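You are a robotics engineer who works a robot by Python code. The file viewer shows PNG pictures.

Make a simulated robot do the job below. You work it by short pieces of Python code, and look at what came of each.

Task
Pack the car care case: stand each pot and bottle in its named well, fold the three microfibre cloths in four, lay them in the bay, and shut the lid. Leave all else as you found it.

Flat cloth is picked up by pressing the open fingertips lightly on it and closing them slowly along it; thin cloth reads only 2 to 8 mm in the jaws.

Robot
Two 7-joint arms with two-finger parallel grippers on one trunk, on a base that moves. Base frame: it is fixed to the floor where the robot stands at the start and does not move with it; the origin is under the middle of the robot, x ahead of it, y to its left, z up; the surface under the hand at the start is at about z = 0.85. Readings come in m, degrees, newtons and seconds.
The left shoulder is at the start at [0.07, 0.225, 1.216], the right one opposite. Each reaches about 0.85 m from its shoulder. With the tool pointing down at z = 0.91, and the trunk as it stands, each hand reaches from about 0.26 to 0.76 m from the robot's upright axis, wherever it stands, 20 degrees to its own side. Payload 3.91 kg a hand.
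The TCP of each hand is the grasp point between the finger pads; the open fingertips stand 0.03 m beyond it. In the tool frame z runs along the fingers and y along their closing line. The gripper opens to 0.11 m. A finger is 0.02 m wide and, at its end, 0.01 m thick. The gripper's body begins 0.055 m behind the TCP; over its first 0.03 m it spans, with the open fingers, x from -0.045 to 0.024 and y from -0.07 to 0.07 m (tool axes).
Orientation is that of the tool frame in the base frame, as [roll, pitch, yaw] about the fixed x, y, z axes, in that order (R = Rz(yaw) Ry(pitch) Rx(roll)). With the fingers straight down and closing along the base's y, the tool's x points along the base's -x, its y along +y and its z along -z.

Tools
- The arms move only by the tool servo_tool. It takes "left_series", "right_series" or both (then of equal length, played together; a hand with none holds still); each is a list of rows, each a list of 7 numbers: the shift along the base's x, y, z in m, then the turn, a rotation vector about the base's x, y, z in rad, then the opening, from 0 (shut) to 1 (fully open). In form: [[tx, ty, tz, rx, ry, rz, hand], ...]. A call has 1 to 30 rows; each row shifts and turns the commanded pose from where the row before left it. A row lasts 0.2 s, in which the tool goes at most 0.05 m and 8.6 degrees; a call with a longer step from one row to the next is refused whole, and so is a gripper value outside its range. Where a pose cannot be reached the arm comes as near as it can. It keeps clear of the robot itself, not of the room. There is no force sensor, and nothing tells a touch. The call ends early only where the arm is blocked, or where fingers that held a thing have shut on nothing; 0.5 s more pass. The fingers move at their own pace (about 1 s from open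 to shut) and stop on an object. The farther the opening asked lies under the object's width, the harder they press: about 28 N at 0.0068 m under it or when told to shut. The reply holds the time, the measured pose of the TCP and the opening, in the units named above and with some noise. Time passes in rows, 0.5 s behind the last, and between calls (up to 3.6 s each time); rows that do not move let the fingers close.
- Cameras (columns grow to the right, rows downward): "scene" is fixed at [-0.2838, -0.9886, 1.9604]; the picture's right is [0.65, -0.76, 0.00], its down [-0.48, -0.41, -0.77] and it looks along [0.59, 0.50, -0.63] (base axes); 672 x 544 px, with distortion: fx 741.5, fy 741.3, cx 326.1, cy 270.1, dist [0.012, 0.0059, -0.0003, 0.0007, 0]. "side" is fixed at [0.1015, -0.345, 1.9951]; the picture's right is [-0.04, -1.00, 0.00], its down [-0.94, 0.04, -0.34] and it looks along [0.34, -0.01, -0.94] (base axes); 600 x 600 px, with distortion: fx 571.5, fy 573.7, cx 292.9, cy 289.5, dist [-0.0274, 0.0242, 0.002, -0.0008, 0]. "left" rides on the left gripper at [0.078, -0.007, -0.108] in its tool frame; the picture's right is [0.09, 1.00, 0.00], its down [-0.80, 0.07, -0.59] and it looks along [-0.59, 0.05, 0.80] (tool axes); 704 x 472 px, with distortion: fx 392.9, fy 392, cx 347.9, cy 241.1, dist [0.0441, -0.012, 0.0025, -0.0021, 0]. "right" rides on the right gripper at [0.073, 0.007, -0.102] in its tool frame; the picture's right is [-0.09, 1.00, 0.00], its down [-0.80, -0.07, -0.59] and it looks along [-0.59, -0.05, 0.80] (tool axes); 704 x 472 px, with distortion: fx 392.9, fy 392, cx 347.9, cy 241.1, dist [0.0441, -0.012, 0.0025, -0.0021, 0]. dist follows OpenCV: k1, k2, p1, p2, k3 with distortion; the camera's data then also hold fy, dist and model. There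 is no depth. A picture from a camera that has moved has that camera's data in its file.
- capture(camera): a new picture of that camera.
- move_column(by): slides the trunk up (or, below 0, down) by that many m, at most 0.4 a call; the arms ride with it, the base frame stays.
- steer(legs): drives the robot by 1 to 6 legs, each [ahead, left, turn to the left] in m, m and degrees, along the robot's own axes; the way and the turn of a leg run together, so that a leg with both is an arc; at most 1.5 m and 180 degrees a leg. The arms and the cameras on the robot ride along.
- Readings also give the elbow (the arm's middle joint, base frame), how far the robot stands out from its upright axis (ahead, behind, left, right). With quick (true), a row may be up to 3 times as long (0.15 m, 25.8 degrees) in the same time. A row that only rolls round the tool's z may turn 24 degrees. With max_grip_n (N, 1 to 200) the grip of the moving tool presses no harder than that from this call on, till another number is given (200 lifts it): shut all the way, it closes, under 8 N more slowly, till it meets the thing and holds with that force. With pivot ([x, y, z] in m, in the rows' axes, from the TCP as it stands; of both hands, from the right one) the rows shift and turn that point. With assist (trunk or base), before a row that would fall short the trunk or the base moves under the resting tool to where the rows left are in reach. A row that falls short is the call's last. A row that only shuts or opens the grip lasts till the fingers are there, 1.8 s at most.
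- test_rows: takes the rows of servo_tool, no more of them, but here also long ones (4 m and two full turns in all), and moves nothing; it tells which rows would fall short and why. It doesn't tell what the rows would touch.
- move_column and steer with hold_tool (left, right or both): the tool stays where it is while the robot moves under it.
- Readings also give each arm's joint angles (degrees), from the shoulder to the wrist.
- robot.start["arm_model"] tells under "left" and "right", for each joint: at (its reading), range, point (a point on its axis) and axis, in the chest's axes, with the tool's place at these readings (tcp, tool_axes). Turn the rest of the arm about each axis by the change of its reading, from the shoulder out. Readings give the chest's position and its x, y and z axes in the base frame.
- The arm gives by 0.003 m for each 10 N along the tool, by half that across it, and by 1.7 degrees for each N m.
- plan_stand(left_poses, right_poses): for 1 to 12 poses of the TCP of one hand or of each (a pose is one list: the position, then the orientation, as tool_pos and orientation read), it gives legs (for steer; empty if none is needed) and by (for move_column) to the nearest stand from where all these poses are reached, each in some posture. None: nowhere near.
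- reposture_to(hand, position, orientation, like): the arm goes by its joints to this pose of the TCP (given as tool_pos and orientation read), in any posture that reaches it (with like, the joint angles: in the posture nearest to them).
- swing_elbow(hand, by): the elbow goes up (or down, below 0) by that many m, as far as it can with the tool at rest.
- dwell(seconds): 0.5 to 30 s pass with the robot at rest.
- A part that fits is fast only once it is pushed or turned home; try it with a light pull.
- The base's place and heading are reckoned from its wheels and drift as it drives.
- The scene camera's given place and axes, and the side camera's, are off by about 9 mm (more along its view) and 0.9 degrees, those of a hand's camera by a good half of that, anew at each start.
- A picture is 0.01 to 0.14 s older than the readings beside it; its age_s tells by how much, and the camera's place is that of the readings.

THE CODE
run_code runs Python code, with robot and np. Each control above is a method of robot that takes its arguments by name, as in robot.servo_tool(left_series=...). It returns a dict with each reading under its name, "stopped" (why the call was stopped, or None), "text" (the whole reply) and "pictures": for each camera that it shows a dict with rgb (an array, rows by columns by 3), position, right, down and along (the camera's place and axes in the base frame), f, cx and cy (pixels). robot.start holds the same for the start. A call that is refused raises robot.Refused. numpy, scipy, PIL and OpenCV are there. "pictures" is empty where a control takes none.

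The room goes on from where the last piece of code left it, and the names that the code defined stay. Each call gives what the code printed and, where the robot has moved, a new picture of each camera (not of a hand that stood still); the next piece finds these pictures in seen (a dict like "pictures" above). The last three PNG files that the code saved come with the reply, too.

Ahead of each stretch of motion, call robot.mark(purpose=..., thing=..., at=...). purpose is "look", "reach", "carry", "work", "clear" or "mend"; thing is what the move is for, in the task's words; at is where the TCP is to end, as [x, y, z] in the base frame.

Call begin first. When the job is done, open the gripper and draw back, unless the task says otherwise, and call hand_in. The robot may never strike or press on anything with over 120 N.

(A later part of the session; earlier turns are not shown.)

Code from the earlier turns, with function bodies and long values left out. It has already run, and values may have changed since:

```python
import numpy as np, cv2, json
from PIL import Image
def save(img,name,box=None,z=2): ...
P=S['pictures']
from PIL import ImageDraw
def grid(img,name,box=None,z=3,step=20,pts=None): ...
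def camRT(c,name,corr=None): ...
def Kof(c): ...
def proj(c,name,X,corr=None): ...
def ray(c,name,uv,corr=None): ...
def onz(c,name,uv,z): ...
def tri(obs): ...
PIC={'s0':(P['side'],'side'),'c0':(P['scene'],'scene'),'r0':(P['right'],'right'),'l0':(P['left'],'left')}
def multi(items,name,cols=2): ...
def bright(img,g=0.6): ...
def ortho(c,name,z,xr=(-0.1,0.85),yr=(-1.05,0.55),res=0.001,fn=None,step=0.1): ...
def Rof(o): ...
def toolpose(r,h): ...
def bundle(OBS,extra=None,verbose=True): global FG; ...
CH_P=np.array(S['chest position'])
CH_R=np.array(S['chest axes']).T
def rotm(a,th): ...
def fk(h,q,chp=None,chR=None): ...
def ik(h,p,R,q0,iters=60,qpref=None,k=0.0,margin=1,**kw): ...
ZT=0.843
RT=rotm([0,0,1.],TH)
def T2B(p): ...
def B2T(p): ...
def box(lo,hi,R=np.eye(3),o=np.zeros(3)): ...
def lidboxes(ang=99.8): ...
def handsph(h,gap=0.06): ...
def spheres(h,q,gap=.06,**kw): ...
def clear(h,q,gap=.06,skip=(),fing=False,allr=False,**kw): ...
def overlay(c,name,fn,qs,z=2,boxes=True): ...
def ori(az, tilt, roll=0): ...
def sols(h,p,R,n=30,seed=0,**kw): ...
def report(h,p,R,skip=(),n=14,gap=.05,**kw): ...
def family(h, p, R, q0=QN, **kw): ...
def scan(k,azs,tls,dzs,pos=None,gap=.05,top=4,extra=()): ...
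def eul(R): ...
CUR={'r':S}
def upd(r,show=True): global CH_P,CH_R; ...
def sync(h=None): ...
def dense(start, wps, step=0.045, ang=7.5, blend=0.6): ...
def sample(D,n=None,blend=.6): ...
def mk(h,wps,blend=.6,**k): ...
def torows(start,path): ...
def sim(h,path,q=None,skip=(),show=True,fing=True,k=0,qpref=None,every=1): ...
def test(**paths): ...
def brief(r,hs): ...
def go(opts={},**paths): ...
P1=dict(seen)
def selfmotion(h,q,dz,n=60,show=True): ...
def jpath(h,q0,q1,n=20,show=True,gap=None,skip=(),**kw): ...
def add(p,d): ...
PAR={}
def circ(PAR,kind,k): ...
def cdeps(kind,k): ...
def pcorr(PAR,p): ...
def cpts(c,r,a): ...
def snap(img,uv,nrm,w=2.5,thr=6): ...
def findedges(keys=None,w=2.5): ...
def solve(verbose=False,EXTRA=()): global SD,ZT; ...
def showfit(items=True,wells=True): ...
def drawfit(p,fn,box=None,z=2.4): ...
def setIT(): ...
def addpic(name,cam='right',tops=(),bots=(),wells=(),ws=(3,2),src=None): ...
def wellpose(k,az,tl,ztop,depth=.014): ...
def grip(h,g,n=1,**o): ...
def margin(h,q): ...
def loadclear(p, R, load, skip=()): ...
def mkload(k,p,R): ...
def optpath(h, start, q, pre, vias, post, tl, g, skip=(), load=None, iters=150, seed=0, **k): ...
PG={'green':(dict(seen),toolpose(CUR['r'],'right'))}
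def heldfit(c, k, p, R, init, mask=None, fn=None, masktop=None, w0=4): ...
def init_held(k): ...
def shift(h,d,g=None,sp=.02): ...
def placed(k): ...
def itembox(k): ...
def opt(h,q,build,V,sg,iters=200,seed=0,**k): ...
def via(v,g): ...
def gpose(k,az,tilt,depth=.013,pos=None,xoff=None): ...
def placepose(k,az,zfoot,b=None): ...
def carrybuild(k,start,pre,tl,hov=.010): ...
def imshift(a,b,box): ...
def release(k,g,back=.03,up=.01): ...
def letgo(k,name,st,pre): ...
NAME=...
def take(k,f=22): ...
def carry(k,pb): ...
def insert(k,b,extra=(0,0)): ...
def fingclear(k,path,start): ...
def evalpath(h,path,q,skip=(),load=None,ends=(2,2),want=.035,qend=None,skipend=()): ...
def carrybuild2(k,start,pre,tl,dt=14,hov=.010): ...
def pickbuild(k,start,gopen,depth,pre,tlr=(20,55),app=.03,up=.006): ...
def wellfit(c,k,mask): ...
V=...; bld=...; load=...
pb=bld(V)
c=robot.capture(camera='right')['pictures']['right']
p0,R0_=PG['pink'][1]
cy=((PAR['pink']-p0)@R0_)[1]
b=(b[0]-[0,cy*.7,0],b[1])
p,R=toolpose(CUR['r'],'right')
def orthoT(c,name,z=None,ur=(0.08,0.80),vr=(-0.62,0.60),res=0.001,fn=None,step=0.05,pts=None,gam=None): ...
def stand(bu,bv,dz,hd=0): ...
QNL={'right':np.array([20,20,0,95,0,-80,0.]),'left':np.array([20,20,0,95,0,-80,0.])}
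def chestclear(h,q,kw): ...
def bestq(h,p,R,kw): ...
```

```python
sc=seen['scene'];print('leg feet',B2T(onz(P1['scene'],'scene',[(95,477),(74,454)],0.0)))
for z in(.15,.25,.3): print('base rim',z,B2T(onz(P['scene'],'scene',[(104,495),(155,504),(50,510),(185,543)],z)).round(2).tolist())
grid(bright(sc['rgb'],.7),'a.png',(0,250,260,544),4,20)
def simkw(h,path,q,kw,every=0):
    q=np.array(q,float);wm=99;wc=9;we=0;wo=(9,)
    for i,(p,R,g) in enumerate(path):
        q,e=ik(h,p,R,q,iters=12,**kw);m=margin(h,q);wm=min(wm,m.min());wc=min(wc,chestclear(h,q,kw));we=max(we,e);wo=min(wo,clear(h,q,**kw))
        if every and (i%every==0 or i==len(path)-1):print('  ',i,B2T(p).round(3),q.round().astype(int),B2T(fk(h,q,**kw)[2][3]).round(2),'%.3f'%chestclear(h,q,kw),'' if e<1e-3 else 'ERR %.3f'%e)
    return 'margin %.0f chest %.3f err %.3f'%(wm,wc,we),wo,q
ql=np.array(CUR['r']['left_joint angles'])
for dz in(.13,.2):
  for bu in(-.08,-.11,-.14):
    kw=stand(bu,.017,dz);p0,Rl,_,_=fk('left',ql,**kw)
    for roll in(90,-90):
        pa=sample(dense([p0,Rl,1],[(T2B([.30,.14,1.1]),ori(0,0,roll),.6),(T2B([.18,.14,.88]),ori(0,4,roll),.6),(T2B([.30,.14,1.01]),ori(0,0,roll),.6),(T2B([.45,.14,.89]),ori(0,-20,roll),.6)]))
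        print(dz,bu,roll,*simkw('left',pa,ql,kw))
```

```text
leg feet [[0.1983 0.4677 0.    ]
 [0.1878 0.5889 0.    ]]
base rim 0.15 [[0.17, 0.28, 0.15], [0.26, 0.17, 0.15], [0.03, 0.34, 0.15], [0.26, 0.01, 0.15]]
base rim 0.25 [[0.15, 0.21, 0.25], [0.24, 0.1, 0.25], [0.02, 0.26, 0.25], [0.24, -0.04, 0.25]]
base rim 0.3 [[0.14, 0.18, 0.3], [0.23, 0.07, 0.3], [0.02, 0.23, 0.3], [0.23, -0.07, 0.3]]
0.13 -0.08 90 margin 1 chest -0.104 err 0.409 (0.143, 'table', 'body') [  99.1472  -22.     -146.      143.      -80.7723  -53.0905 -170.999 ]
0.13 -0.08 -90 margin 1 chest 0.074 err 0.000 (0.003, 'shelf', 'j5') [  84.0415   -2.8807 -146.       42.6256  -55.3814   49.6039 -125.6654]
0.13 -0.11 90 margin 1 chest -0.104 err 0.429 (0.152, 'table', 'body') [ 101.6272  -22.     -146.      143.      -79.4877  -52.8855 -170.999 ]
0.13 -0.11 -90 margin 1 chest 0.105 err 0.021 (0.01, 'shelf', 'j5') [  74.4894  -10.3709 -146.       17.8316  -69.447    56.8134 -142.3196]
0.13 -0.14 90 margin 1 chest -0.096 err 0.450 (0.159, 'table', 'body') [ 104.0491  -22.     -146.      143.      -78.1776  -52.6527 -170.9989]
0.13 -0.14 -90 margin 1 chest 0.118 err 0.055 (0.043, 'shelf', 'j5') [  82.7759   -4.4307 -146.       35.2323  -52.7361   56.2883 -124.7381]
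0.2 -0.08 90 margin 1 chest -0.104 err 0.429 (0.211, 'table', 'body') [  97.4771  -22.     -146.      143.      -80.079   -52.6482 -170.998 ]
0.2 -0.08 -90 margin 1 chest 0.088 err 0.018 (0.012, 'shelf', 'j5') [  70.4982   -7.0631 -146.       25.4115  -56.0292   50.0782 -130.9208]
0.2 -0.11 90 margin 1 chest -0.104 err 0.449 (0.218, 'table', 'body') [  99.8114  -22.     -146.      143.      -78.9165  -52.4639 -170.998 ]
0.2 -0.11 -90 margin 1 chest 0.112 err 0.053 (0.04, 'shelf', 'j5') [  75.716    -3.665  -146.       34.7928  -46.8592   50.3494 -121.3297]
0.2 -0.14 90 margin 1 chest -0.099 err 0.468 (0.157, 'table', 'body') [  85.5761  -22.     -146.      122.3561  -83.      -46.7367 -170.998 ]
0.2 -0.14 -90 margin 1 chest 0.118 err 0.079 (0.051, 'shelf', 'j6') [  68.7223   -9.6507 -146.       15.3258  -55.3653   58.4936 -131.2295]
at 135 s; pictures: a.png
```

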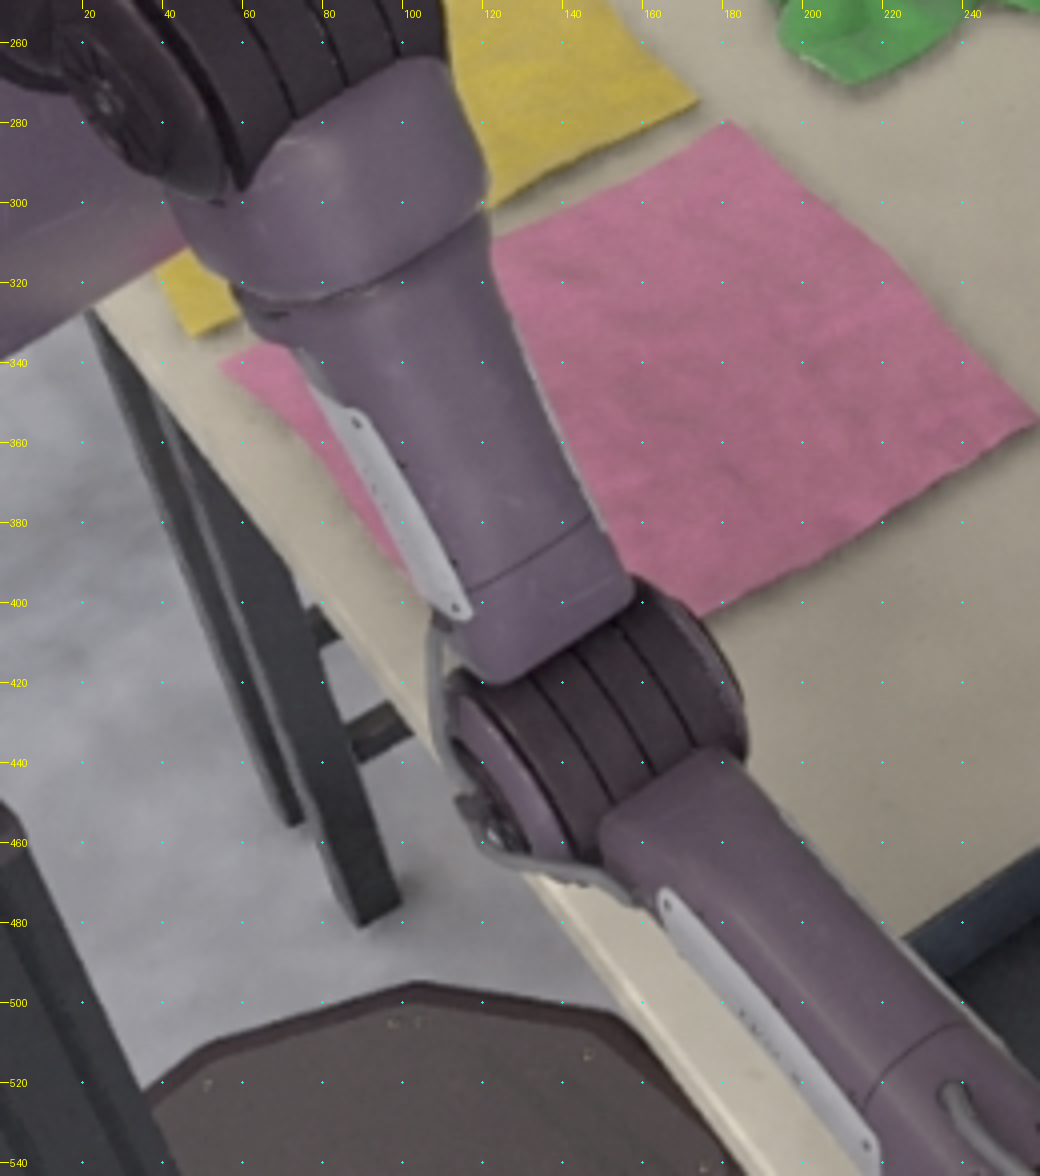

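```python
ROLL={'left':90,'right':-90}
def foldsim(h,kw,v,lean=-18,peak=1.0,roll=None,show=False):
    ro=ROLL[h] if roll is None else roll
    p0=T2B([.175,v,.88]);R=ori(0,4,ro);res=[]
    pa=sample(dense([p0,R,0],[(T2B([.30,v,peak]),ori(0,0,ro),0,.025),(T2B([.45,v,.89]),ori(0,lean,ro),0,.025)]))
    for q in family(h,p0,R,QNL[h],**kw)[::3]:
        s,wo,qe=simkw(h,pa,q,kw);res.append((s,wo,q.round().astype(int).tolist(),qe.round().astype(int).tolist()))
    res.sort(key=lambda r:(float(r[0].split()[5]),-float(r[0].split()[1])))
    return res
for dz in(.16,.21):
  for bu in(-.05,-.08,-.11):
    kw=stand(bu,.017,dz);print(dz,bu)
    for r_ in foldsim('right',kw,-.10)[:2]: print('   ',*r_)
```

```text
0.16 -0.05
    margin 12 chest 0.045 err 0.000 (-0.024, 'shelf', 'j5') [66, 33, -124, 120, -55, -43, 80] [74, 5, -118, 42, -72, 22, 40]
    margin 4 chest -0.013 err 0.000 (0.042, 'shelf', 'j6') [-31, 27, -33, 123, 0, -80, -49] [23, -7, -7, 62, -4, -104, -77]
0.16 -0.08
    margin 12 chest 0.070 err 0.000 (-0.011, 'shelf', 'j5') [69, 33, -123, 117, -55, -39, 78] [71, -8, -134, 20, -71, 40, 35]
    margin 3 chest -0.010 err 0.000 (0.042, 'shelf', 'j6') [-29, 21, -26, 120, -14, -82, -43] [31, -8, -3, 52, -12, -101, -70]
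0.16 -0.11
    margin 4 chest 0.006 err 0.000 (0.042, 'shelf', 'j6') [-25, 16, -28, 117, 6, -84, -64] [39, -8, -5, 38, 2, -96, -82]
    margin 3 chest -0.012 err 0.000 (0.041, 'shelf', 'j6') [-24, 15, -21, 116, -27, -84, -38] [41, -7, -2, 36, -19, -96, -64]
0.21 -0.05
    margin 16 chest 0.065 err 0.000 (-0.017, 'shelf', 'j5') [62, 31, -127, 111, -45, -44, 71] [66, -5, -128, 22, -68, 31, 36]
    margin 12 chest 0.004 err 0.000 (0.042, 'shelf', 'j6') [-29, 25, -34, 114, 2, -73, -50] [26, -7, -6, 51, -6, -95, -74]
0.21 -0.08
    margin 12 chest 0.008 err 0.000 (0.042, 'shelf', 'j6') [-26, 21, -30, 111, -3, -75, -51] [35, -7, -5, 38, -8, -91, -73]
    margin 11 chest 0.010 err 0.000 (0.043, 'shelf', 'j6') [-30, 13, -30, 110, 25, -74, -82] [35, -9, -7, 37, 14, -91, -92]
0.21 -0.11
    margin 5 chest -0.007 err 0.001 (0.039, 'shelf', 'j6') [-14, 25, -30, 106, -42, -73, -12] [53, -9, -3, 7, -1, -78, -80]
    margin 5 chest 0.007 err 0.001 (0.041, 'shelf', 'j6') [-22, 19, -27, 108, -16, -76, -42] [53, -9, -3, 7, -1, -78, -80]
at 135 s; pictures: none, as the robot has not moved
```

```python
kw=stand(-.075,.017,.21)
st,pre=release('pink',.36,.008,.03)
# right hand: end pose that the base move will carry to above the pink cloth's near right corner
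def back(p,R,kw):
    Rm=CH_R@kw['chR'].T;return CH_P+Rm@(p-kw['chp']),Rm@R
for tl in(10,):
  pe,Re=back(T2B([.24,-.12,1.03]),ori(0,tl,-90),kw);print(B2T(pe))
  for v1,v2 in[([.26,-.62,1.01,-85,36],(T2B([.34,-.33,.98]),ori(-45,15,-45),.55)),([.26,-.62,1.01,-85,36],(T2B([.33,-.33,.98]),ori(-70,12,-15),.55))]:
    pa=mk('right',pre+[via(v1,.4),v2,(pe,Re,.55)]);sim('right',pa,every=3);test(right=pa)
ql=np.array(CUR['r']['left_joint angles']);L=[]
for u,v,z in[(.22,.14,.97),(.26,.16,1.0),(.26,.22,1.0),(.3,.14,.97)]:
    p=T2B([u,v,z]);R=ori(0,8,90)
    for q in family('left',p,R,**kw)[::2]:
        w,dev=jpath('left',ql,q,show=False,gap=.11,**kw);L.append((dev,w,(u,v,z),q.round().astype(int).tolist(),round(chestclear('left',q,kw),3)))
L.sort()
for l in L[:10]:print(l)
```

```text
[ 0.3321 -0.0855  0.9493]
0 [ 0.238 -0.797  0.936] [  0  18  98  75 -26 -44  -2] elb [ 0.12 -0.32  1.07] (-0.006, 'pink', 'finger') 
3 [ 0.244 -0.727  0.983] [  1   6  89  99 -13 -60   5] elb [ 0.12 -0.26  1.05] (0.036, 'brown', 'finger') 
6 [ 0.263 -0.61   1.008] [-20   1  59 119  20 -80  16] elb [ 0.02 -0.25  1.06] (0.045, 'red', 'finger') 
9 [ 0.284 -0.534  1.001] [-23  -7  54 128  12 -82   7] elb [-0.   -0.21  1.07] (0.076, 'red', 'finger') 
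12 [ 0.304 -0.46   0.993] [-26 -12  47 134   4 -84  -2] elb [-0.02 -0.18  1.07] (0.08, 'lidL', 'body') 
15 [ 0.325 -0.385  0.986] [-29 -13  37 137  -4 -89  -8] elb [-0.03 -0.18  1.08] (0.054, 'bayL', 'finger') 
18 [ 0.339 -0.316  0.978] [-30 -11  28 138 -11 -93 -13] elb [-0.03 -0.19  1.08] (0.061, 'bayL', 'finger') 
21 [ 0.338 -0.262  0.971] [-35  -8  19 139 -19 -90 -19] elb [-0.05 -0.2   1.09] (0.084, 'table', 'finger') 
24 [ 0.336 -0.208  0.965] [-36  -2  11 139 -26 -90 -23] elb [-0.05 -0.23  1.09] (0.077, 'table', 'finger') 
27 [ 0.334 -0.154  0.958] [-33   1   2 137 -33 -92 -30] elb [-0.04 -0.24  1.08] (0.071, 'table', 'finger') 
30 [ 0.333 -0.1    0.951] [-28   1  -6 132 -40 -95 -40] elb [-0.02 -0.24  1.07] (0.065, 'table', 'finger') 
32 [ 0.332 -0.085  0.949] [-27   1  -8 131 -41 -96 -43] elb [-0.01 -0.23  1.07] (0.064, 'table', 'finger') 
test: every row is in reach
0 [ 0.238 -0.797  0.936] [  0  17  98  75 -26 -44  -2] elb [ 0.12 -0.32  1.07] (-0.007, 'pink', 'finger') 
3 [ 0.245 -0.724  0.984] [  0   5  89  99 -13 -60   5] elb [ 0.12 -0.26  1.05] (0.036, 'brown', 'finger') 
6 [ 0.266 -0.595  1.007] [-23   2  56 120  23 -82  19] elb [ 0.01 -0.25  1.07] (0.043, 'red', 'finger') 
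9 [ 0.297 -0.466  0.994] [-32   1  38 132  22 -92  25] elb [-0.04 -0.25  1.08] (0.086, 'lidfront', 'body') 
12 [ 0.327 -0.342  0.981] [ -34    6   20  136   18 -100   34] elb [-0.04 -0.27  1.09] (0.055, 'lidL', 'body') 
15 [ 0.33  -0.296  0.976] [-36   7  13 138  12 -98  26] elb [-0.04 -0.28  1.09] (0.065, 'bayL', 'finger') 
18 [ 0.331 -0.261  0.971] [-38   9   8 139   5 -94  16] elb [-0.05 -0.29  1.1 ] (0.083, 'bayL', 'finger') 
21 [ 0.331 -0.225  0.967] [-39  12   3 140  -2 -92   6] elb [-0.05 -0.3   1.1 ] (0.081, 'table', 'finger') 
24 [ 0.331 -0.19   0.962] [-37  13  -1 139  -9 -91  -5] elb [-0.04 -0.3   1.1 ] (0.076, 'table', 'finger') 
27 [ 0.331 -0.154  0.958] [-34  12  -5 137 -17 -91 -19] elb [-0.03 -0.29  1.09] (0.071, 'table', 'finger') 
30 [ 0.332 -0.119  0.953] [-31   9  -8 135 -24 -93 -33] elb [-0.02 -0.28  1.08] (0.067, 'table', 'finger') 
33 [ 0.332 -0.087  0.949] [-27   5 -11 132 -30 -95 -47] elb [-0.01 -0.25  1.07] (0.064, 'table', 'finger') 
34 [ 0.332 -0.085  0.949] [-27   5 -11 131 -30 -95 -48] elb [-0.01 -0.25  1.07] (0.064, 'table', 'finger') 
test: every row is in reach
(0.286, (0.055, 'shelf', 'finger'), (0.26, 0.16, 1.0), [3, 29, -55, 118, 83, -102, -114], 0.029)
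(0.303, (0.065, 'shelf', 'finger'), (0.22, 0.14, 0.97), [-7, 24, -55, 118, 83, -91, -115], -0.006)
(0.306, (0.06, 'shelf', 'finger'), (0.26, 0.16, 1.0), [-7, 25, -45, 121, 65, -97, -105], 0.016)
(0.312, (0.071, 'shelf', 'finger'), (0.22, 0.14, 0.97), [-12, 23, -49, 120, 69, -89, -106], -0.011)
(0.313, (0.082, 'table', 'finger'), (0.22, 0.14, 0.97), [-20, 3, -8, 118, -83, -91, 1], 0.026)
(0.314, (0.01, 'shelf', 'finger'), (0.3, 0.14, 0.97), [2, 14, -46, 105, 83, -95, -126], 0.028)
(0.318, (0.082, 'table', 'finger'), (0.22, 0.14, 0.97), [-22, 9, -12, 121, -62, -88, -13], 0.033)
(0.319, (0.042, 'shelf', 'finger'), (0.26, 0.22, 1.0), [-14, 22, -30, 122, 70, -97, -124], 0.029)
(0.319, (0.082, 'table', 'finger'), (0.22, 0.14, 0.97), [-18, 23, -42, 122, 48, -87, -91], -0.007)
(0.323, (0.082, 'table', 'finger'), (0.22, 0.14, 0.97), [-22, 22, -35, 123, 26, -87, -75], -0.005)
at 135 s; pictures: scene, side
```

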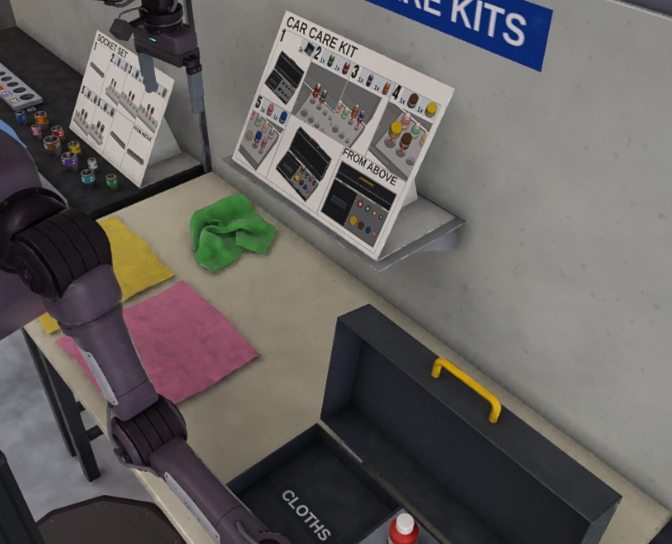

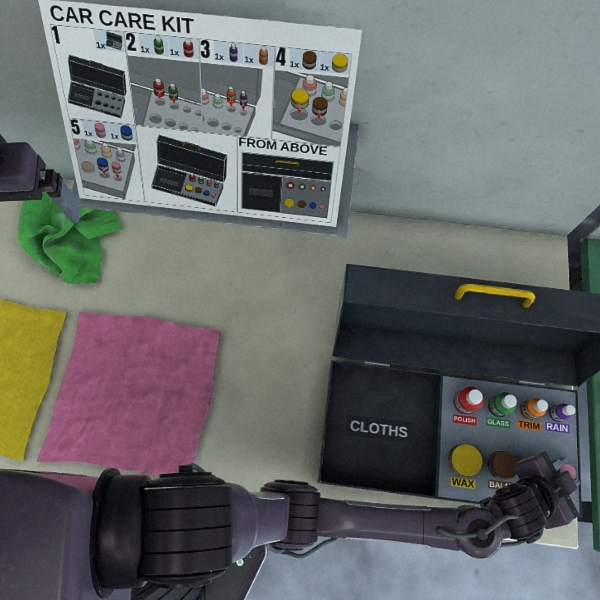

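```python
pa=mk('right',pre+[via([.26,-.62,1.008,-85,34],.4),via([.335,-.24,.955,-80,12],.55)])
print(evalpath('right',pa,CUR['r']['right_joint angles'],skipend=('pink',),ends=(3,0))[1:]);test(right=pa)
letgo('pink',NAME['pink'],st,pre)
robot.mark(purpose='reach',thing='pink microfibre cloth',at=T2B([.18,-.1,.88]).tolist())
r=go(right=pa)
PB={k:robot.capture(camera=k)['pictures'][k] for k in('side','scene','right')}
r=upd(robot.steer(legs=[[-.073,.022,-9.5]]),False);print(r['stopped'],r['robot x, y, heading'])
r=upd(robot.move_column(by=.08));sync()
```

```text
((0.018, 'tray', 'cam'), 8.6, array([ -29.7463,   24.1708,   -6.7635,  133.0162,   24.2433, -103.9448,   83.6878]))
test: every row is in reach
right T [ 0.2381 -0.7967  0.9322] err mm [0.4 0.9 0.3] deg 0.3 gap 0.04 q [  0  17  98  75 -26 -44  -2] elb [ 0.12 -0.32  1.06] (0.017, 'tray', 'cam')
t 135.6 chest [0.0027, -0.0033, 1.3458] stopped None {"right joints allow a turn about the tool's z of": [360.0, -260.0]}
right T [ 0.3342 -0.2391  0.9553] err mm [-0.7  1.   0.3] deg 0.2 gap 0.0589 q [ -31   23   -6  134   21 -104   86] elb [ 0.   -0.35  1.1 ] (0.116, 'lidL', 'body')
t 139.5 chest [0.0028, -0.0018, 1.3458] stopped None {"right joints allow a turn about the tool's z of": [100.0, -70.0]}
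None [-0.0745, 0.0324, -9.7]
time: 142.7
left_tool_pos: [0.359, -0.0701, 1.4614]
left_orientation: [179.9, -0.2, 170.3]
left_finger_gap: 0.11
left_joint angles: [163.9, -4.5, -136.2, 86.8, -34.9, 76.1, -170.7]
left_elbow: [0.121, 0.185, 1.708]
right_tool_pos: [0.1627, -0.3074, 1.0349]
right_orientation: [180.0, 12.1, 81.0]
right_finger_gap: 0.0589
right_joint angles: [-30.9, 23.0, -5.6, 133.9, 20.8, -103.5, 85.7]
right_elbow: [-0.187, -0.298, 1.178]
trunk travel left (down, up): [-0.921, 0.019]
robot x, y, heading: [-0.0741, 0.0324, -9.7]
stands out: [0.49, 0.26, 0.28, 0.41]
chest position: [-0.0716, 0.0261, 1.4258]
chest axes: [[0.9858, -0.168, -0.0026], [0.168, 0.9858, 0.0012], [0.0024, -0.0017, 1.0]]
at 143 s; pictures: scene, right, left, side
```

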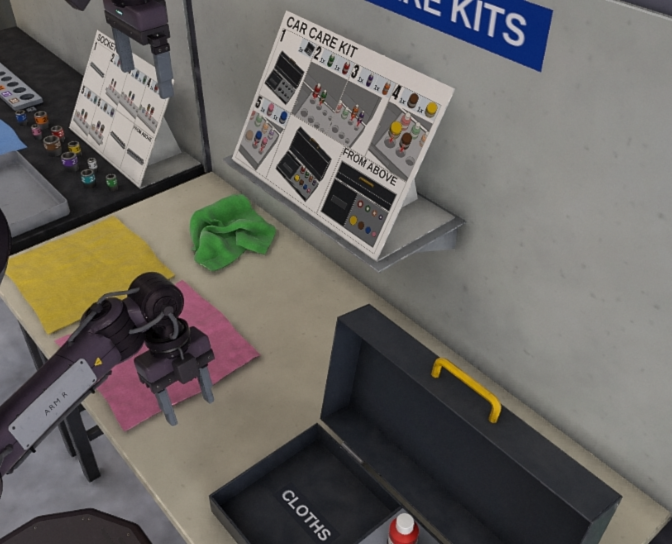

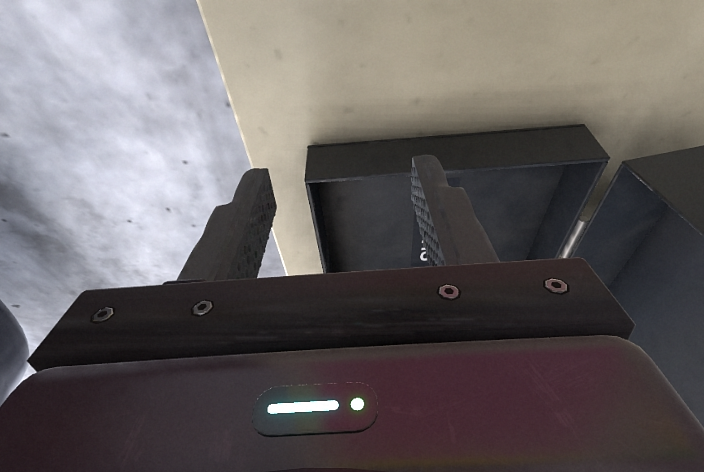

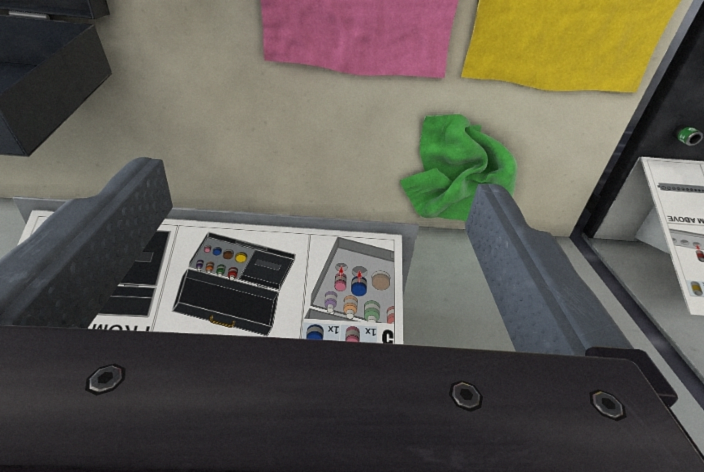

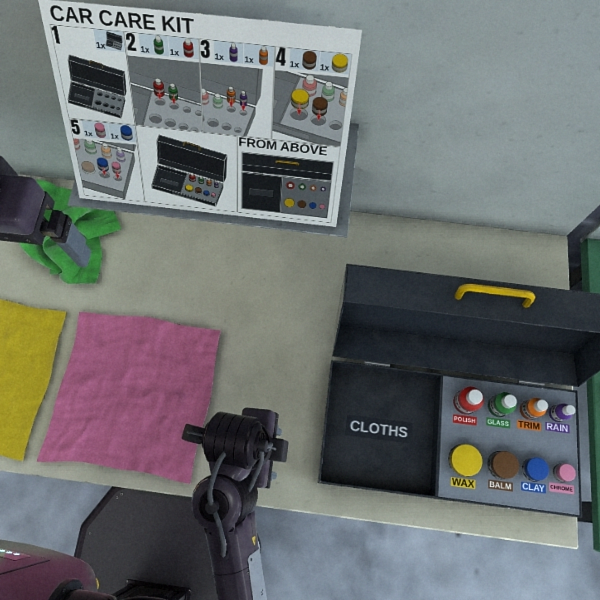

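```python
P3=dict(seen)
grid(bright(seen['right']['rgb'],.7),'a.png',(280,100,680,260),4,0,proj(seen['right'],'right',[PAR[k] for k in('baseBL','baseFL','lidBFL','h1','h2')]))
grid(bright(seen['left']['rgb'],.8),'b.png',(0,0,680,240),2.6,0,proj(seen['left'],'left',[PAR[k] for k in('pinkFL','pinkFR','yelFR','yelFL','gc1','gc2','baseBL','lidTBL','h1','h2')]))
orthoT(seen['scene'],'scene',fn='c.png',res=.0007,vr=(-.3,.6))
for end in[([.27,.19,1.0],-15),([.25,.22,.98],-15),([.30,.25,1.0],-15)]:
    pa=mk('left',[(T2B([.33,.17,1.2]),ori(0,0,-12),.8),(T2B(end[0]),ori(0,8,end[1]),.6)]);w,q=sim('left',pa,every=4);test(left=pa);print(selfmotion('left',q,-.3))
```

```text
0 [ 0.365 -0.007  1.457] [ 163   -4 -136   87  -35   75 -171] elb [0.09 0.2  1.71] (0.294, 'sheet', 'finger') 
4 [0.348 0.079 1.332] [ 158    9 -140  111  -35   52 -166] elb [0.12 0.28 1.7 ] (0.232, 'shelf', 'finger') 
8 [0.326 0.168 1.191] [ 142   24 -146  124  -42   24 -171] elb [0.18 0.35 1.63] (0.19, 'shelf', 'body') 
12 [0.279 0.187 1.031] [ 111   28 -146  125  -42  -14 -171] elb [0.25 0.37 1.51] (0.151, 'table', 'finger') ERR 0.006
14 [0.27 0.19 1.  ] [ 105   28 -146  123  -41  -20 -171] elb [0.26 0.37 1.48] (0.121, 'table', 'finger') ERR 0.010
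test: left hand would fall short: row 14 (row 14: joint 3, 7 at its end (1 is at the shoulder); short by 0.018 m and 1.0 degrees; another posture of the arm reaches the last pose; with assist the robot looks for a place from which the rows are in reach)
((9,), array([ 104.7133,   27.5535, -146.    ,  122.6409,  -41.092 ,  -20.1873, -171.    ]))
0 [ 0.365 -0.006  1.456] [ 163   -4 -136   87  -35   75 -171] elb [0.09 0.2  1.71] (0.293, 'sheet', 'finger') 
4 [0.347 0.085 1.324] [ 158   10 -140  112  -35   50 -166] elb [0.12 0.28 1.7 ] (0.228, 'shelf', 'finger') 
8 [0.321 0.175 1.175] [ 139   25 -146  125  -43   20 -171] elb [0.19 0.36 1.62] (0.19, 'shelf', 'body') ERR 0.002
12 [0.262 0.212 1.013] [ 107   31 -146  126  -44  -19 -171] elb [0.25 0.39 1.49] (0.136, 'table', 'finger') ERR 0.021
14 [0.25 0.22 0.98] [ 100   31 -146  124  -44  -26 -171] elb [0.26 0.38 1.46] (0.104, 'table', 'finger') ERR 0.028
test: left hand would fall short: row 11, 12, 13, 14 (row 11: joint 3, 7 at its end (1 is at the shoulder); short by 0.012 m and 0.0 degrees; another posture of the arm reaches the last pose; with assist the robot looks for a place from which the rows are in reach)
((9,), array([ 100.1566,   30.5146, -146.    ,  123.5883,  -43.5264,  -25.9622, -171.    ]))
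0 [ 0.365 -0.006  1.456] [ 163   -4 -136   87  -35   75 -171] elb [0.09 0.2  1.71] (0.294, 'sheet', 'finger') 
4 [0.348 0.081 1.33 ] [ 158    9 -140  112  -35   51 -166] elb [0.12 0.28 1.7 ] (0.231, 'shelf', 'finger') 
8 [0.328 0.174 1.187] [ 141   24 -146  124  -42   23 -171] elb [0.18 0.35 1.63] (0.188, 'shelf', 'body') ERR 0.004
12 [0.305 0.238 1.031] [ 112   31 -146  122  -46  -13 -171] elb [0.24 0.38 1.51] (0.155, 'table', 'finger') ERR 0.041
14 [0.3  0.25 1.  ] [ 106   31 -146  120  -46  -19 -171] elb [0.25 0.38 1.48] (0.125, 'table', 'finger') ERR 0.050
test: left hand would fall short: row 10, 11, 12, 13, 14 (row 10: joint 3, 7 at its end (1 is at the shoulder); short by 0.022 m and 1.0 degrees; another posture of the arm reaches the last pose; with assist the robot looks for a place from which the rows are in reach)
((9,), array([ 105.9129,   30.9043, -145.9968,  120.0922,  -46.0493,  -18.6678, -171.    ]))
at 143 s; pictures: scene, side, a.png, b.png, c.png
```

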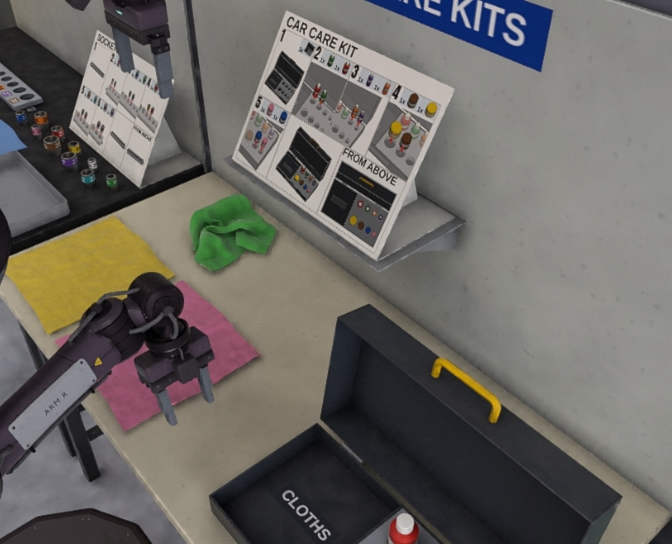

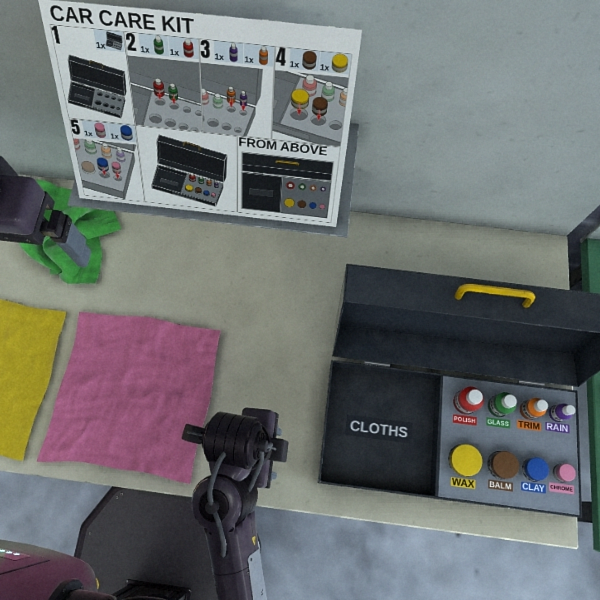

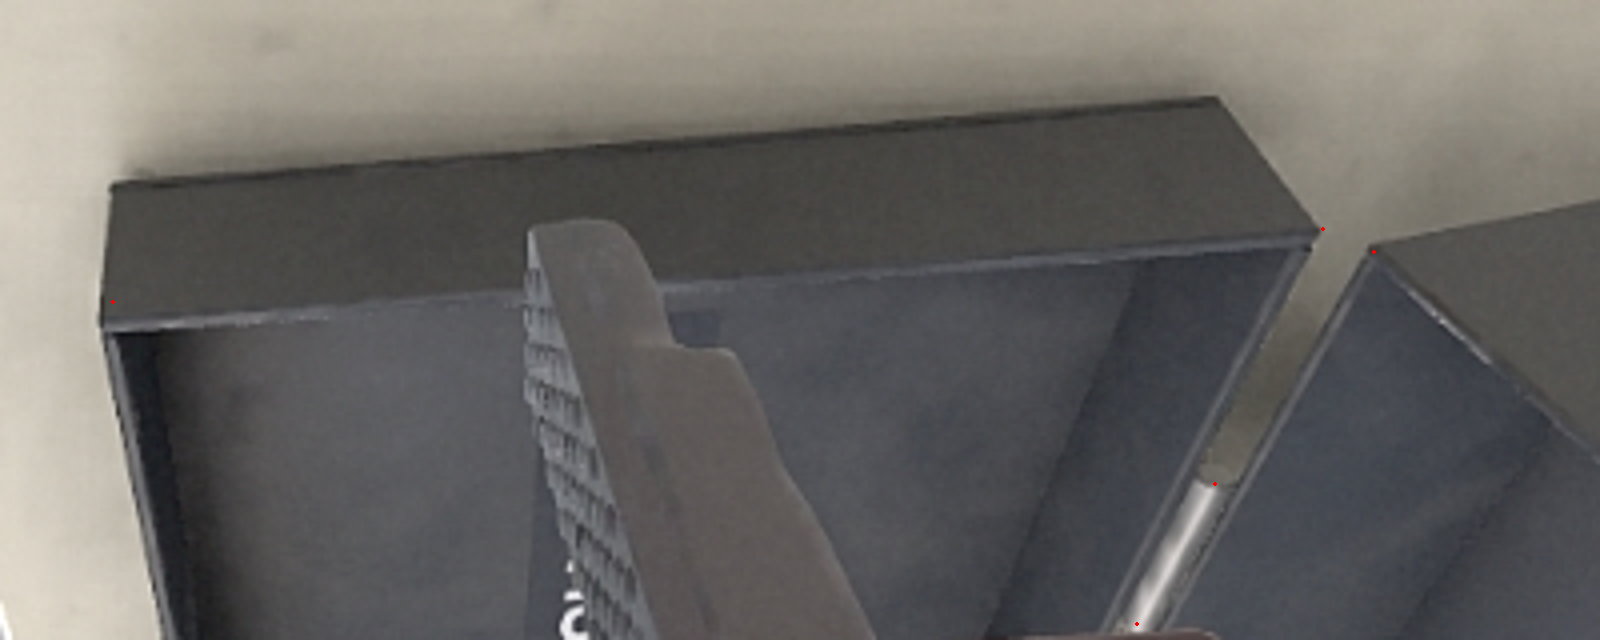

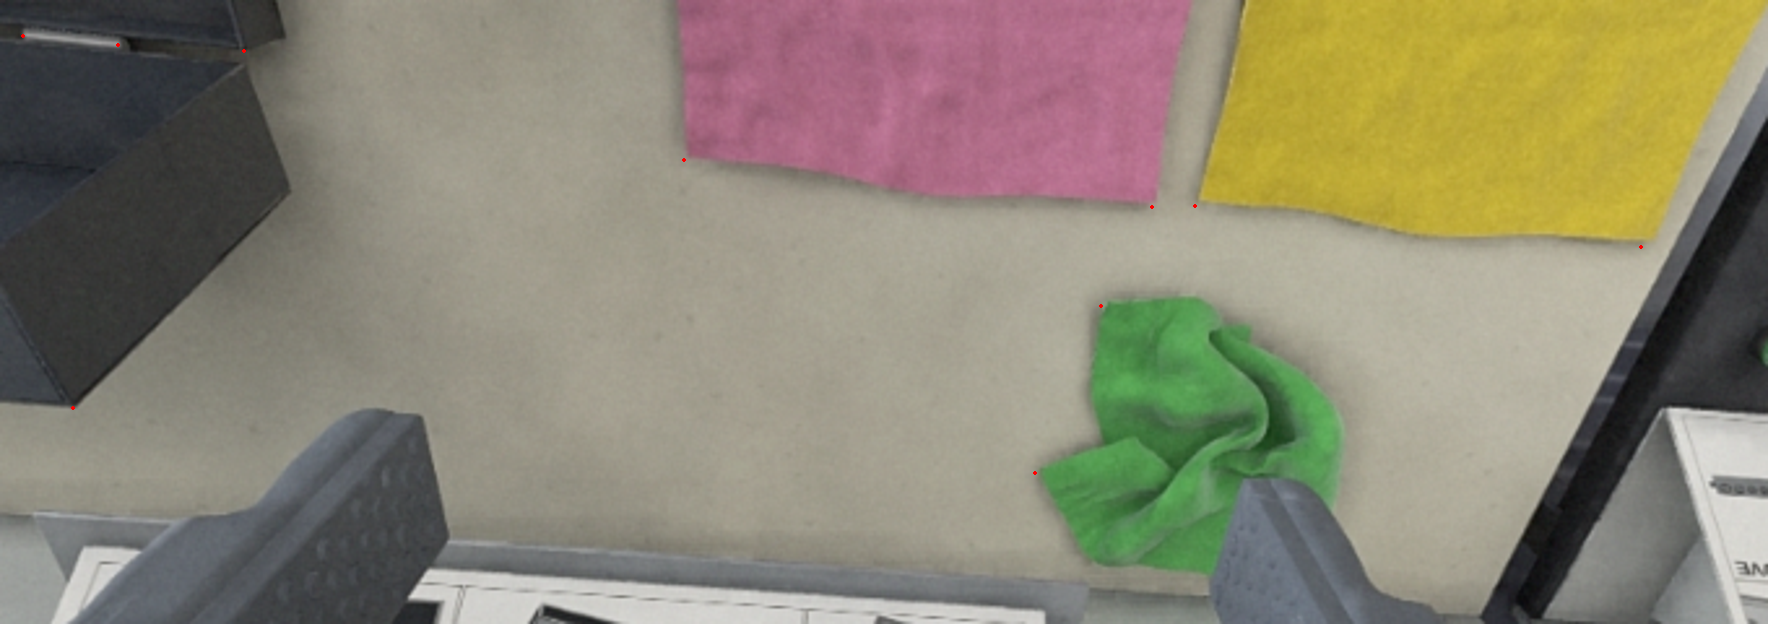

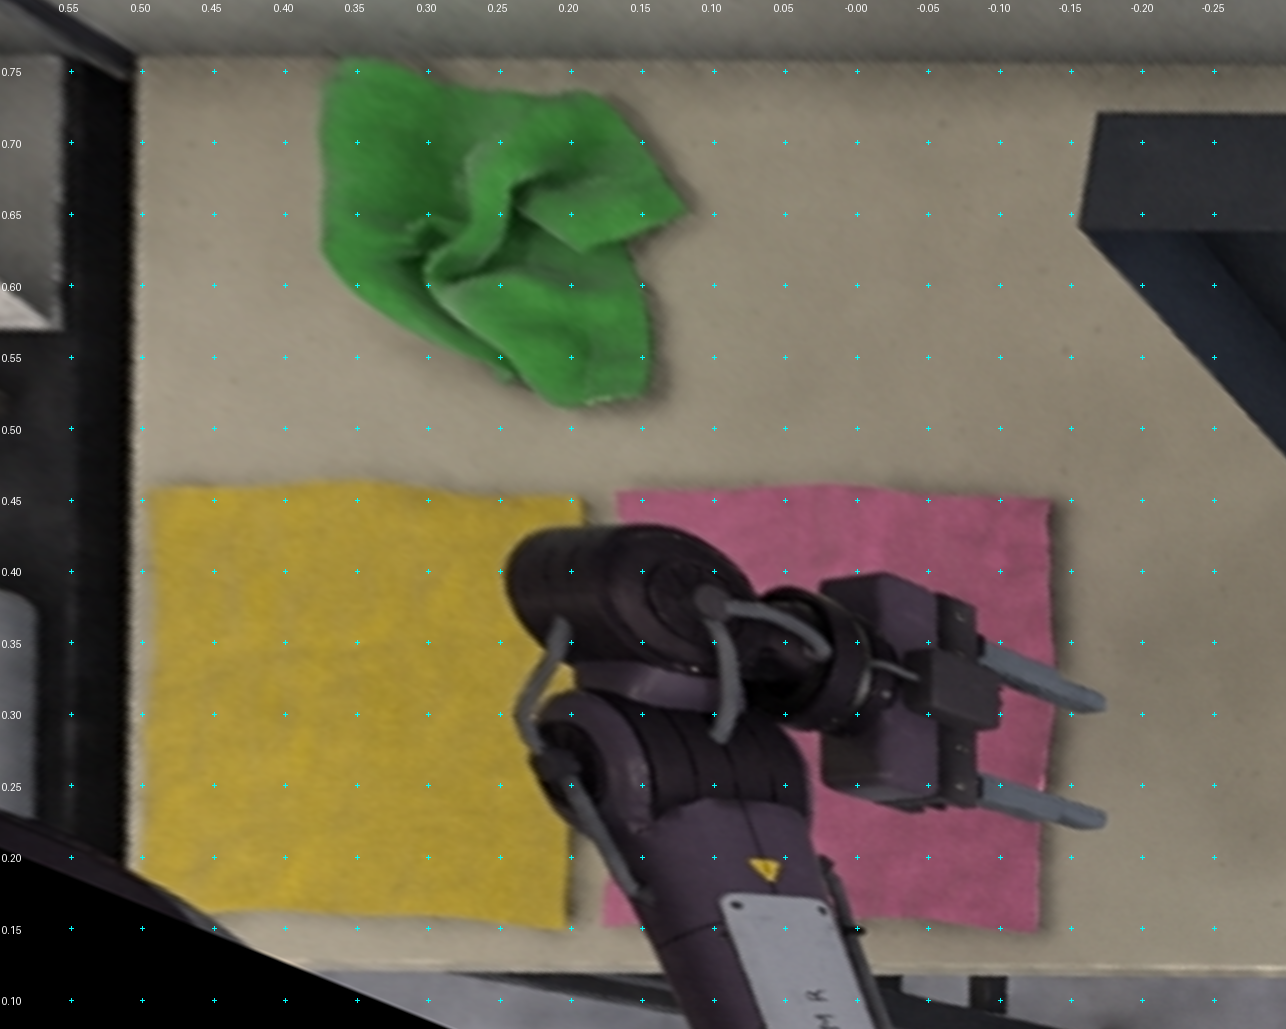

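```python
for end in[([.24,.15,.97],-25),([.22,.14,.96],-25),([.25,.16,.98],-35)]:
    pa=mk('left',[(T2B([.31,.10,1.2]),ori(0,0,-18),.8),(T2B(end[0]),ori(0,6,end[1]),.6)]);w,q=sim('left',pa,every=7);test(left=pa);print(selfmotion('left',q,-.32))
```

```text
0 [ 0.364 -0.008  1.456] [ 163   -5 -136   87  -35   75 -170] elb [0.09 0.2  1.71] (0.294, 'sheet', 'finger') 
7 [0.309 0.098 1.2  ] [ 144   11 -141  123  -34   28 -151] elb [0.18 0.29 1.66] (0.204, 'shelf', 'body') 
14 [0.24 0.15 0.97] [  99   19 -146  120  -38  -22 -156] elb [0.28 0.33 1.45] (0.088, 'table', 'finger') 
test: every row is in reach
[  96.   23. -142.  120.  -42.  -23. -159.] [0.27 0.35 1.44] (0.17, 'table', 'body')
[  85.   33. -129.  119.  -53.  -28. -166.] [0.25 0.39 1.39] (0.17, 'table', 'body')
[  75.   39. -116.  118.  -60.  -32. -171.] [0.23 0.42 1.35] (0.17, 'table', 'body')
((0.17, 'table', 'body'), array([  74.8217,   39.1345, -116.3601,  117.7112,  -60.4571,  -32.4005, -171.    ]))
0 [ 0.364 -0.007  1.456] [ 163   -4 -136   87  -35   75 -170] elb [0.09 0.2  1.71] (0.294, 'sheet', 'finger') 
7 [0.306 0.099 1.193] [ 143   11 -141  124  -34   26 -150] elb [0.18 0.29 1.65] (0.203, 'shelf', 'body') 
14 [0.22 0.14 0.96] [  96   16 -146  120  -38  -25 -153] elb [0.28 0.31 1.44] (0.078, 'table', 'finger') 
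test: every row is in reach
[  93.   20. -142.  120.  -42.  -26. -155.] [0.28 0.33 1.43] (0.16, 'table', 'body')
[  83.   30. -129.  119.  -52.  -31. -163.] [0.26 0.38 1.38] (0.16, 'table', 'body')
[  70.   38. -115.  118.  -61.  -36. -169.] [0.22 0.41 1.33] (0.16, 'table', 'body')
((0.16, 'table', 'body'), array([  66.9422,   39.1378, -110.8518,  117.7713,  -63.5354,  -37.7334, -171.    ]))
0 [ 0.365 -0.008  1.456] [ 163   -5 -136   87  -35   75 -170] elb [0.09 0.2  1.71] (0.294, 'sheet', 'finger') 
7 [0.311 0.097 1.205] [ 144   11 -141  123  -34   28 -151] elb [0.18 0.29 1.66] (0.205, 'shelf', 'body') 
14 [0.25 0.16 0.98] [ 101   22 -146  121  -38  -20 -148] elb [0.27 0.34 1.46] (0.098, 'table', 'finger') 
test: every row is in reach
[  98.   26. -142.  120.  -42.  -22. -151.] [0.27 0.36 1.45] (0.179, 'table', 'body')
[  87.   36. -129.  119.  -53.  -26. -158.] [0.24 0.4  1.4 ] (0.179, 'table', 'body')
[  75.   42. -113.  118.  -62.  -31. -163.] [0.22 0.43 1.36] (0.179, 'table', 'body')
[  61.   46.  -97.  117.  -70.  -36. -168.] [0.19 0.44 1.31] (0.179, 'table', 'body')
[  50.   46.  -85.  116.  -76.  -40. -171.] [0.17 0.44 1.29] (0.179, 'table', 'body')
((0.179, 'table', 'body'), array([  50.4454,   46.0807,  -85.0702,  116.4209,  -76.0845,  -40.1609, -171.    ]))
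at 143 s; pictures: scene, side
```

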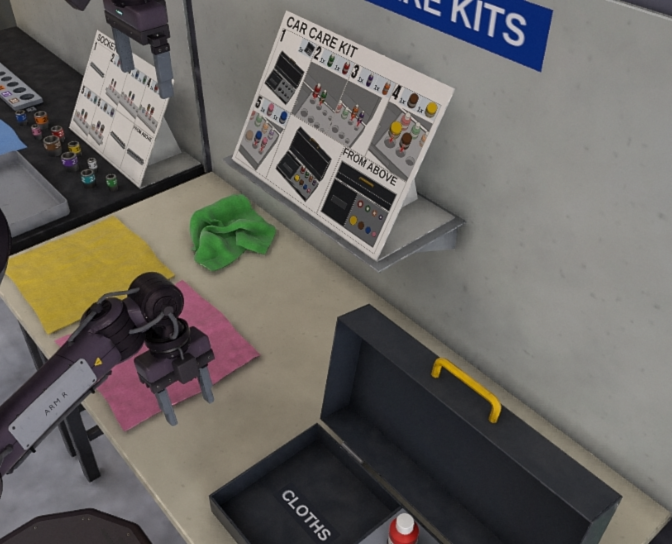

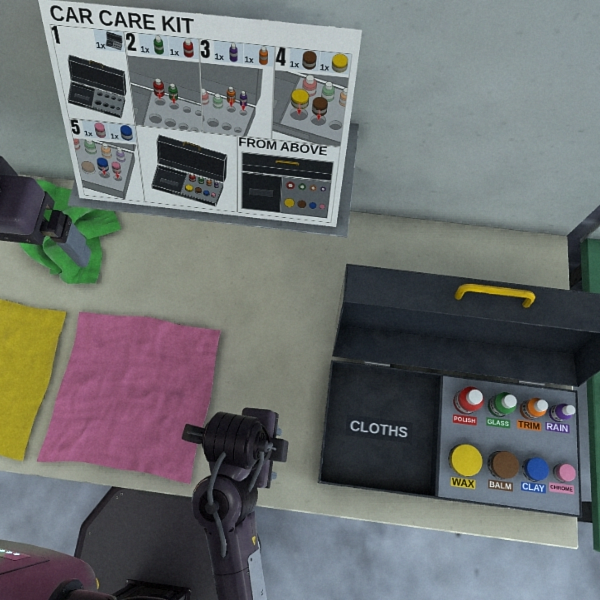

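```python
kw0=dict(chp=CH_P,chR=CH_R);L=[]
pf=T2B([.20,.14,.95]);Rf=ori(0,10,90)
FF=[q for q in family('left',pf,Rf)[::2] if abs(q[4])<65]
for e0 in[[.25,.16,.98],[.22,.12,.97],[.26,.10,1.0],[.24,.05,1.0]]:
    pa=mk('left',[(T2B([.31,.08,1.22]),ori(0,0,-55),.8),(T2B(e0),ori(0,6,-110),.6)]);w,q=sim('left',pa,show=False)
    for qf in FF:
        w,dev=jpath('left',q,qf,show=False,gap=.066);cc=min(chestclear('left',q*(1-f)+qf*f,kw0) for f in np.linspace(0,1,11));zm=min(fk('left',q*(1-f)+qf*f)[0][2] for f in np.linspace(0,1,11))
        L.append((dev,w,round(cc,3),round(zm,3),e0,len(pa),q.round().astype(int).tolist(),qf.round().astype(int).tolist()))
L.sort()
for l in L[:12]:print(l)
```

```text
(0.002, (0.064, 'table', 'finger'), 0.067, np.float64(0.95), [0.22, 0.12, 0.97], 18, [99, 10, -146, 121, -38, -22, -61], [89, 19, -143, 122, -42, -36, 92])
(0.002, (0.064, 'table', 'finger'), 0.067, np.float64(0.95), [0.25, 0.16, 0.98], 18, [101, 22, -146, 121, -38, -20, -73], [89, 19, -143, 122, -42, -36, 92])
(0.004, (0.064, 'table', 'finger'), 0.067, np.float64(0.95), [0.26, 0.1, 1.0], 18, [104, 9, -142, 118, -40, -13, -61], [89, 19, -143, 122, -42, -36, 92])
(0.005, (0.064, 'table', 'finger'), 0.066, np.float64(0.95), [0.25, 0.16, 0.98], 18, [101, 22, -146, 121, -38, -20, -73], [77, 32, -129, 121, -52, -41, 82])
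(0.006, (0.064, 'table', 'finger'), 0.067, np.float64(0.95), [0.24, 0.05, 1.0], 18, [102, 0, -137, 115, -44, -12, -52], [89, 19, -143, 122, -42, -36, 92])
(0.007, (0.064, 'table', 'finger'), 0.066, np.float64(0.95), [0.24, 0.05, 1.0], 18, [102, 0, -137, 115, -44, -12, -52], [77, 32, -129, 121, -52, -41, 82])
(0.012, (0.064, 'table', 'finger'), 0.066, np.float64(0.95), [0.26, 0.1, 1.0], 18, [104, 9, -142, 118, -40, -13, -61], [77, 32, -129, 121, -52, -41, 82])
(0.013, (0.064, 'table', 'finger'), 0.066, np.float64(0.95), [0.22, 0.12, 0.97], 18, [99, 10, -146, 121, -38, -22, -61], [77, 32, -129, 121, -52, -41, 82])
(0.021, (0.064, 'table', 'finger'), 0.063, np.float64(0.95), [0.25, 0.16, 0.98], 18, [101, 22, -146, 121, -38, -20, -73], [62, 40, -111, 120, -60, -47, 73])
(0.025, (0.064, 'table', 'finger'), 0.063, np.float64(0.95), [0.24, 0.05, 1.0], 18, [102, 0, -137, 115, -44, -12, -52], [62, 40, -111, 120, -60, -47, 73])
(0.035, (0.064, 'table', 'finger'), 0.063, np.float64(0.95), [0.26, 0.1, 1.0], 18, [104, 9, -142, 118, -40, -13, -61], [62, 40, -111, 120, -60, -47, 73])
(0.037, (0.064, 'table', 'finger'), 0.063, np.float64(0.95), [0.22, 0.12, 0.97], 18, [99, 10, -146, 121, -38, -22, -61], [62, 40, -111, 120, -60, -47, 73])
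at 143 s; pictures: none, as the robot has not moved
```

```python
L=[]
for pe in([.20,.14,.95],[.23,.16,.95],[.22,.2,.97]):
  pf=T2B(pe);Rf=ori(0,10,90)
  FF=[q for q in family('left',pf,Rf,np.array([-25,20,-30,115,0,-80,-55.]))[::2] if abs(q[4])<75 and q[0]<20 and q[1]>12]
  for e0 in[[.25,.16,.98],[.22,.12,.97],[.26,.10,1.0],[.27,.2,1.04]]:
    pa=mk('left',[(T2B([.31,.08,1.22]),ori(0,0,-55),.8),(T2B(e0),ori(0,6,-110),.6)]);w,q=sim('left',pa,show=False)
    for qf in FF:
        w,dev=jpath('left',q,qf,show=False,gap=.066);cc=min(chestclear('left',q*(1-f)+qf*f,kw0) for f in np.linspace(0,1,11));zm=min(fk('left',q*(1-f)+qf*f)[0][2] for f in np.linspace(0,1,11))
        L.append((dev,w,round(cc,3),round(float(zm),3),e0,pe,q.round().astype(int).tolist(),qf.round().astype(int).tolist()))
L.sort()
for l in L[:16]:print(l)
```

```text
(0.202, (0.064, 'table', 'finger'), 0.053, 0.95, [0.27, 0.2, 1.04], [0.2, 0.14, 0.95], [112, 35, -146, 127, -44, -14, -80], [-13, 29, -28, 119, -66, -77, 14])
(0.232, (0.064, 'table', 'finger'), 0.038, 0.95, [0.25, 0.16, 0.98], [0.2, 0.14, 0.95], [101, 22, -146, 121, -38, -20, -73], [-13, 29, -28, 119, -66, -77, 14])
(0.241, (0.064, 'table', 'finger'), 0.046, 0.95, [0.27, 0.2, 1.04], [0.2, 0.14, 0.95], [112, 35, -146, 127, -44, -14, -80], [-20, 27, -25, 121, -49, -79, -6])
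(0.246, (0.064, 'table', 'finger'), 0.073, 0.95, [0.27, 0.2, 1.04], [0.23, 0.16, 0.95], [112, 35, -146, 127, -44, -14, -80], [-14, 23, -19, 116, -71, -77, 7])
(0.25, (0.064, 'table', 'finger'), 0.03, 0.95, [0.26, 0.1, 1.0], [0.2, 0.14, 0.95], [104, 9, -142, 118, -40, -13, -61], [-13, 29, -28, 119, -66, -77, 14])
(0.262, (0.064, 'table', 'finger'), 0.011, 0.95, [0.22, 0.12, 0.97], [0.2, 0.14, 0.95], [99, 10, -146, 121, -38, -22, -61], [-13, 29, -28, 119, -66, -77, 14])
(0.269, (0.064, 'table', 'finger'), 0.028, 0.95, [0.25, 0.16, 0.98], [0.2, 0.14, 0.95], [101, 22, -146, 121, -38, -20, -73], [-20, 27, -25, 121, -49, -79, -6])
(0.269, (0.064, 'table', 'finger'), 0.029, 0.95, [0.27, 0.2, 1.04], [0.2, 0.14, 0.95], [112, 35, -146, 127, -44, -14, -80], [-24, 27, -26, 123, -29, -80, -25])
(0.27, (0.064, 'table', 'finger'), 0.034, 0.95, [0.26, 0.1, 1.0], [0.23, 0.16, 0.95], [104, 9, -142, 118, -40, -13, -61], [-14, 23, -19, 116, -71, -77, 7])
(0.27, (0.064, 'table', 'finger'), 0.049, 0.95, [0.25, 0.16, 0.98], [0.23, 0.16, 0.95], [101, 22, -146, 121, -38, -20, -73], [-14, 23, -19, 116, -71, -77, 7])
(0.284, (0.064, 'table', 'finger'), 0.015, 0.95, [0.22, 0.12, 0.97], [0.23, 0.16, 0.95], [99, 10, -146, 121, -38, -22, -61], [-14, 23, -19, 116, -71, -77, 7])
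(0.287, (0.064, 'table', 'finger'), 0.015, 0.95, [0.26, 0.1, 1.0], [0.2, 0.14, 0.95], [104, 9, -142, 118, -40, -13, -61], [-20, 27, -25, 121, -49, -79, -6])
(0.29, (0.064, 'table', 'finger'), 0.053, 0.95, [0.27, 0.2, 1.04], [0.23, 0.16, 0.95], [112, 35, -146, 127, -44, -14, -80], [-20, 20, -16, 118, -54, -79, -13])
(0.291, (0.064, 'table', 'finger'), 0.013, 0.95, [0.27, 0.2, 1.04], [0.2, 0.14, 0.95], [112, 35, -146, 127, -44, -14, -80], [-26, 26, -29, 123, -8, -80, -43])
(0.295, (0.064, 'table', 'finger'), 0.019, 0.95, [0.25, 0.16, 0.98], [0.2, 0.14, 0.95], [101, 22, -146, 121, -38, -20, -73], [-24, 27, -26, 123, -29, -80, -25])
(0.298, (0.064, 'table', 'finger'), -0.003, 0.95, [0.22, 0.12, 0.97], [0.2, 0.14, 0.95], [99, 10, -146, 121, -38, -22, -61], [-20, 27, -25, 121, -49, -79, -6])
at 143 s; pictures: none, as the robot has not moved
```

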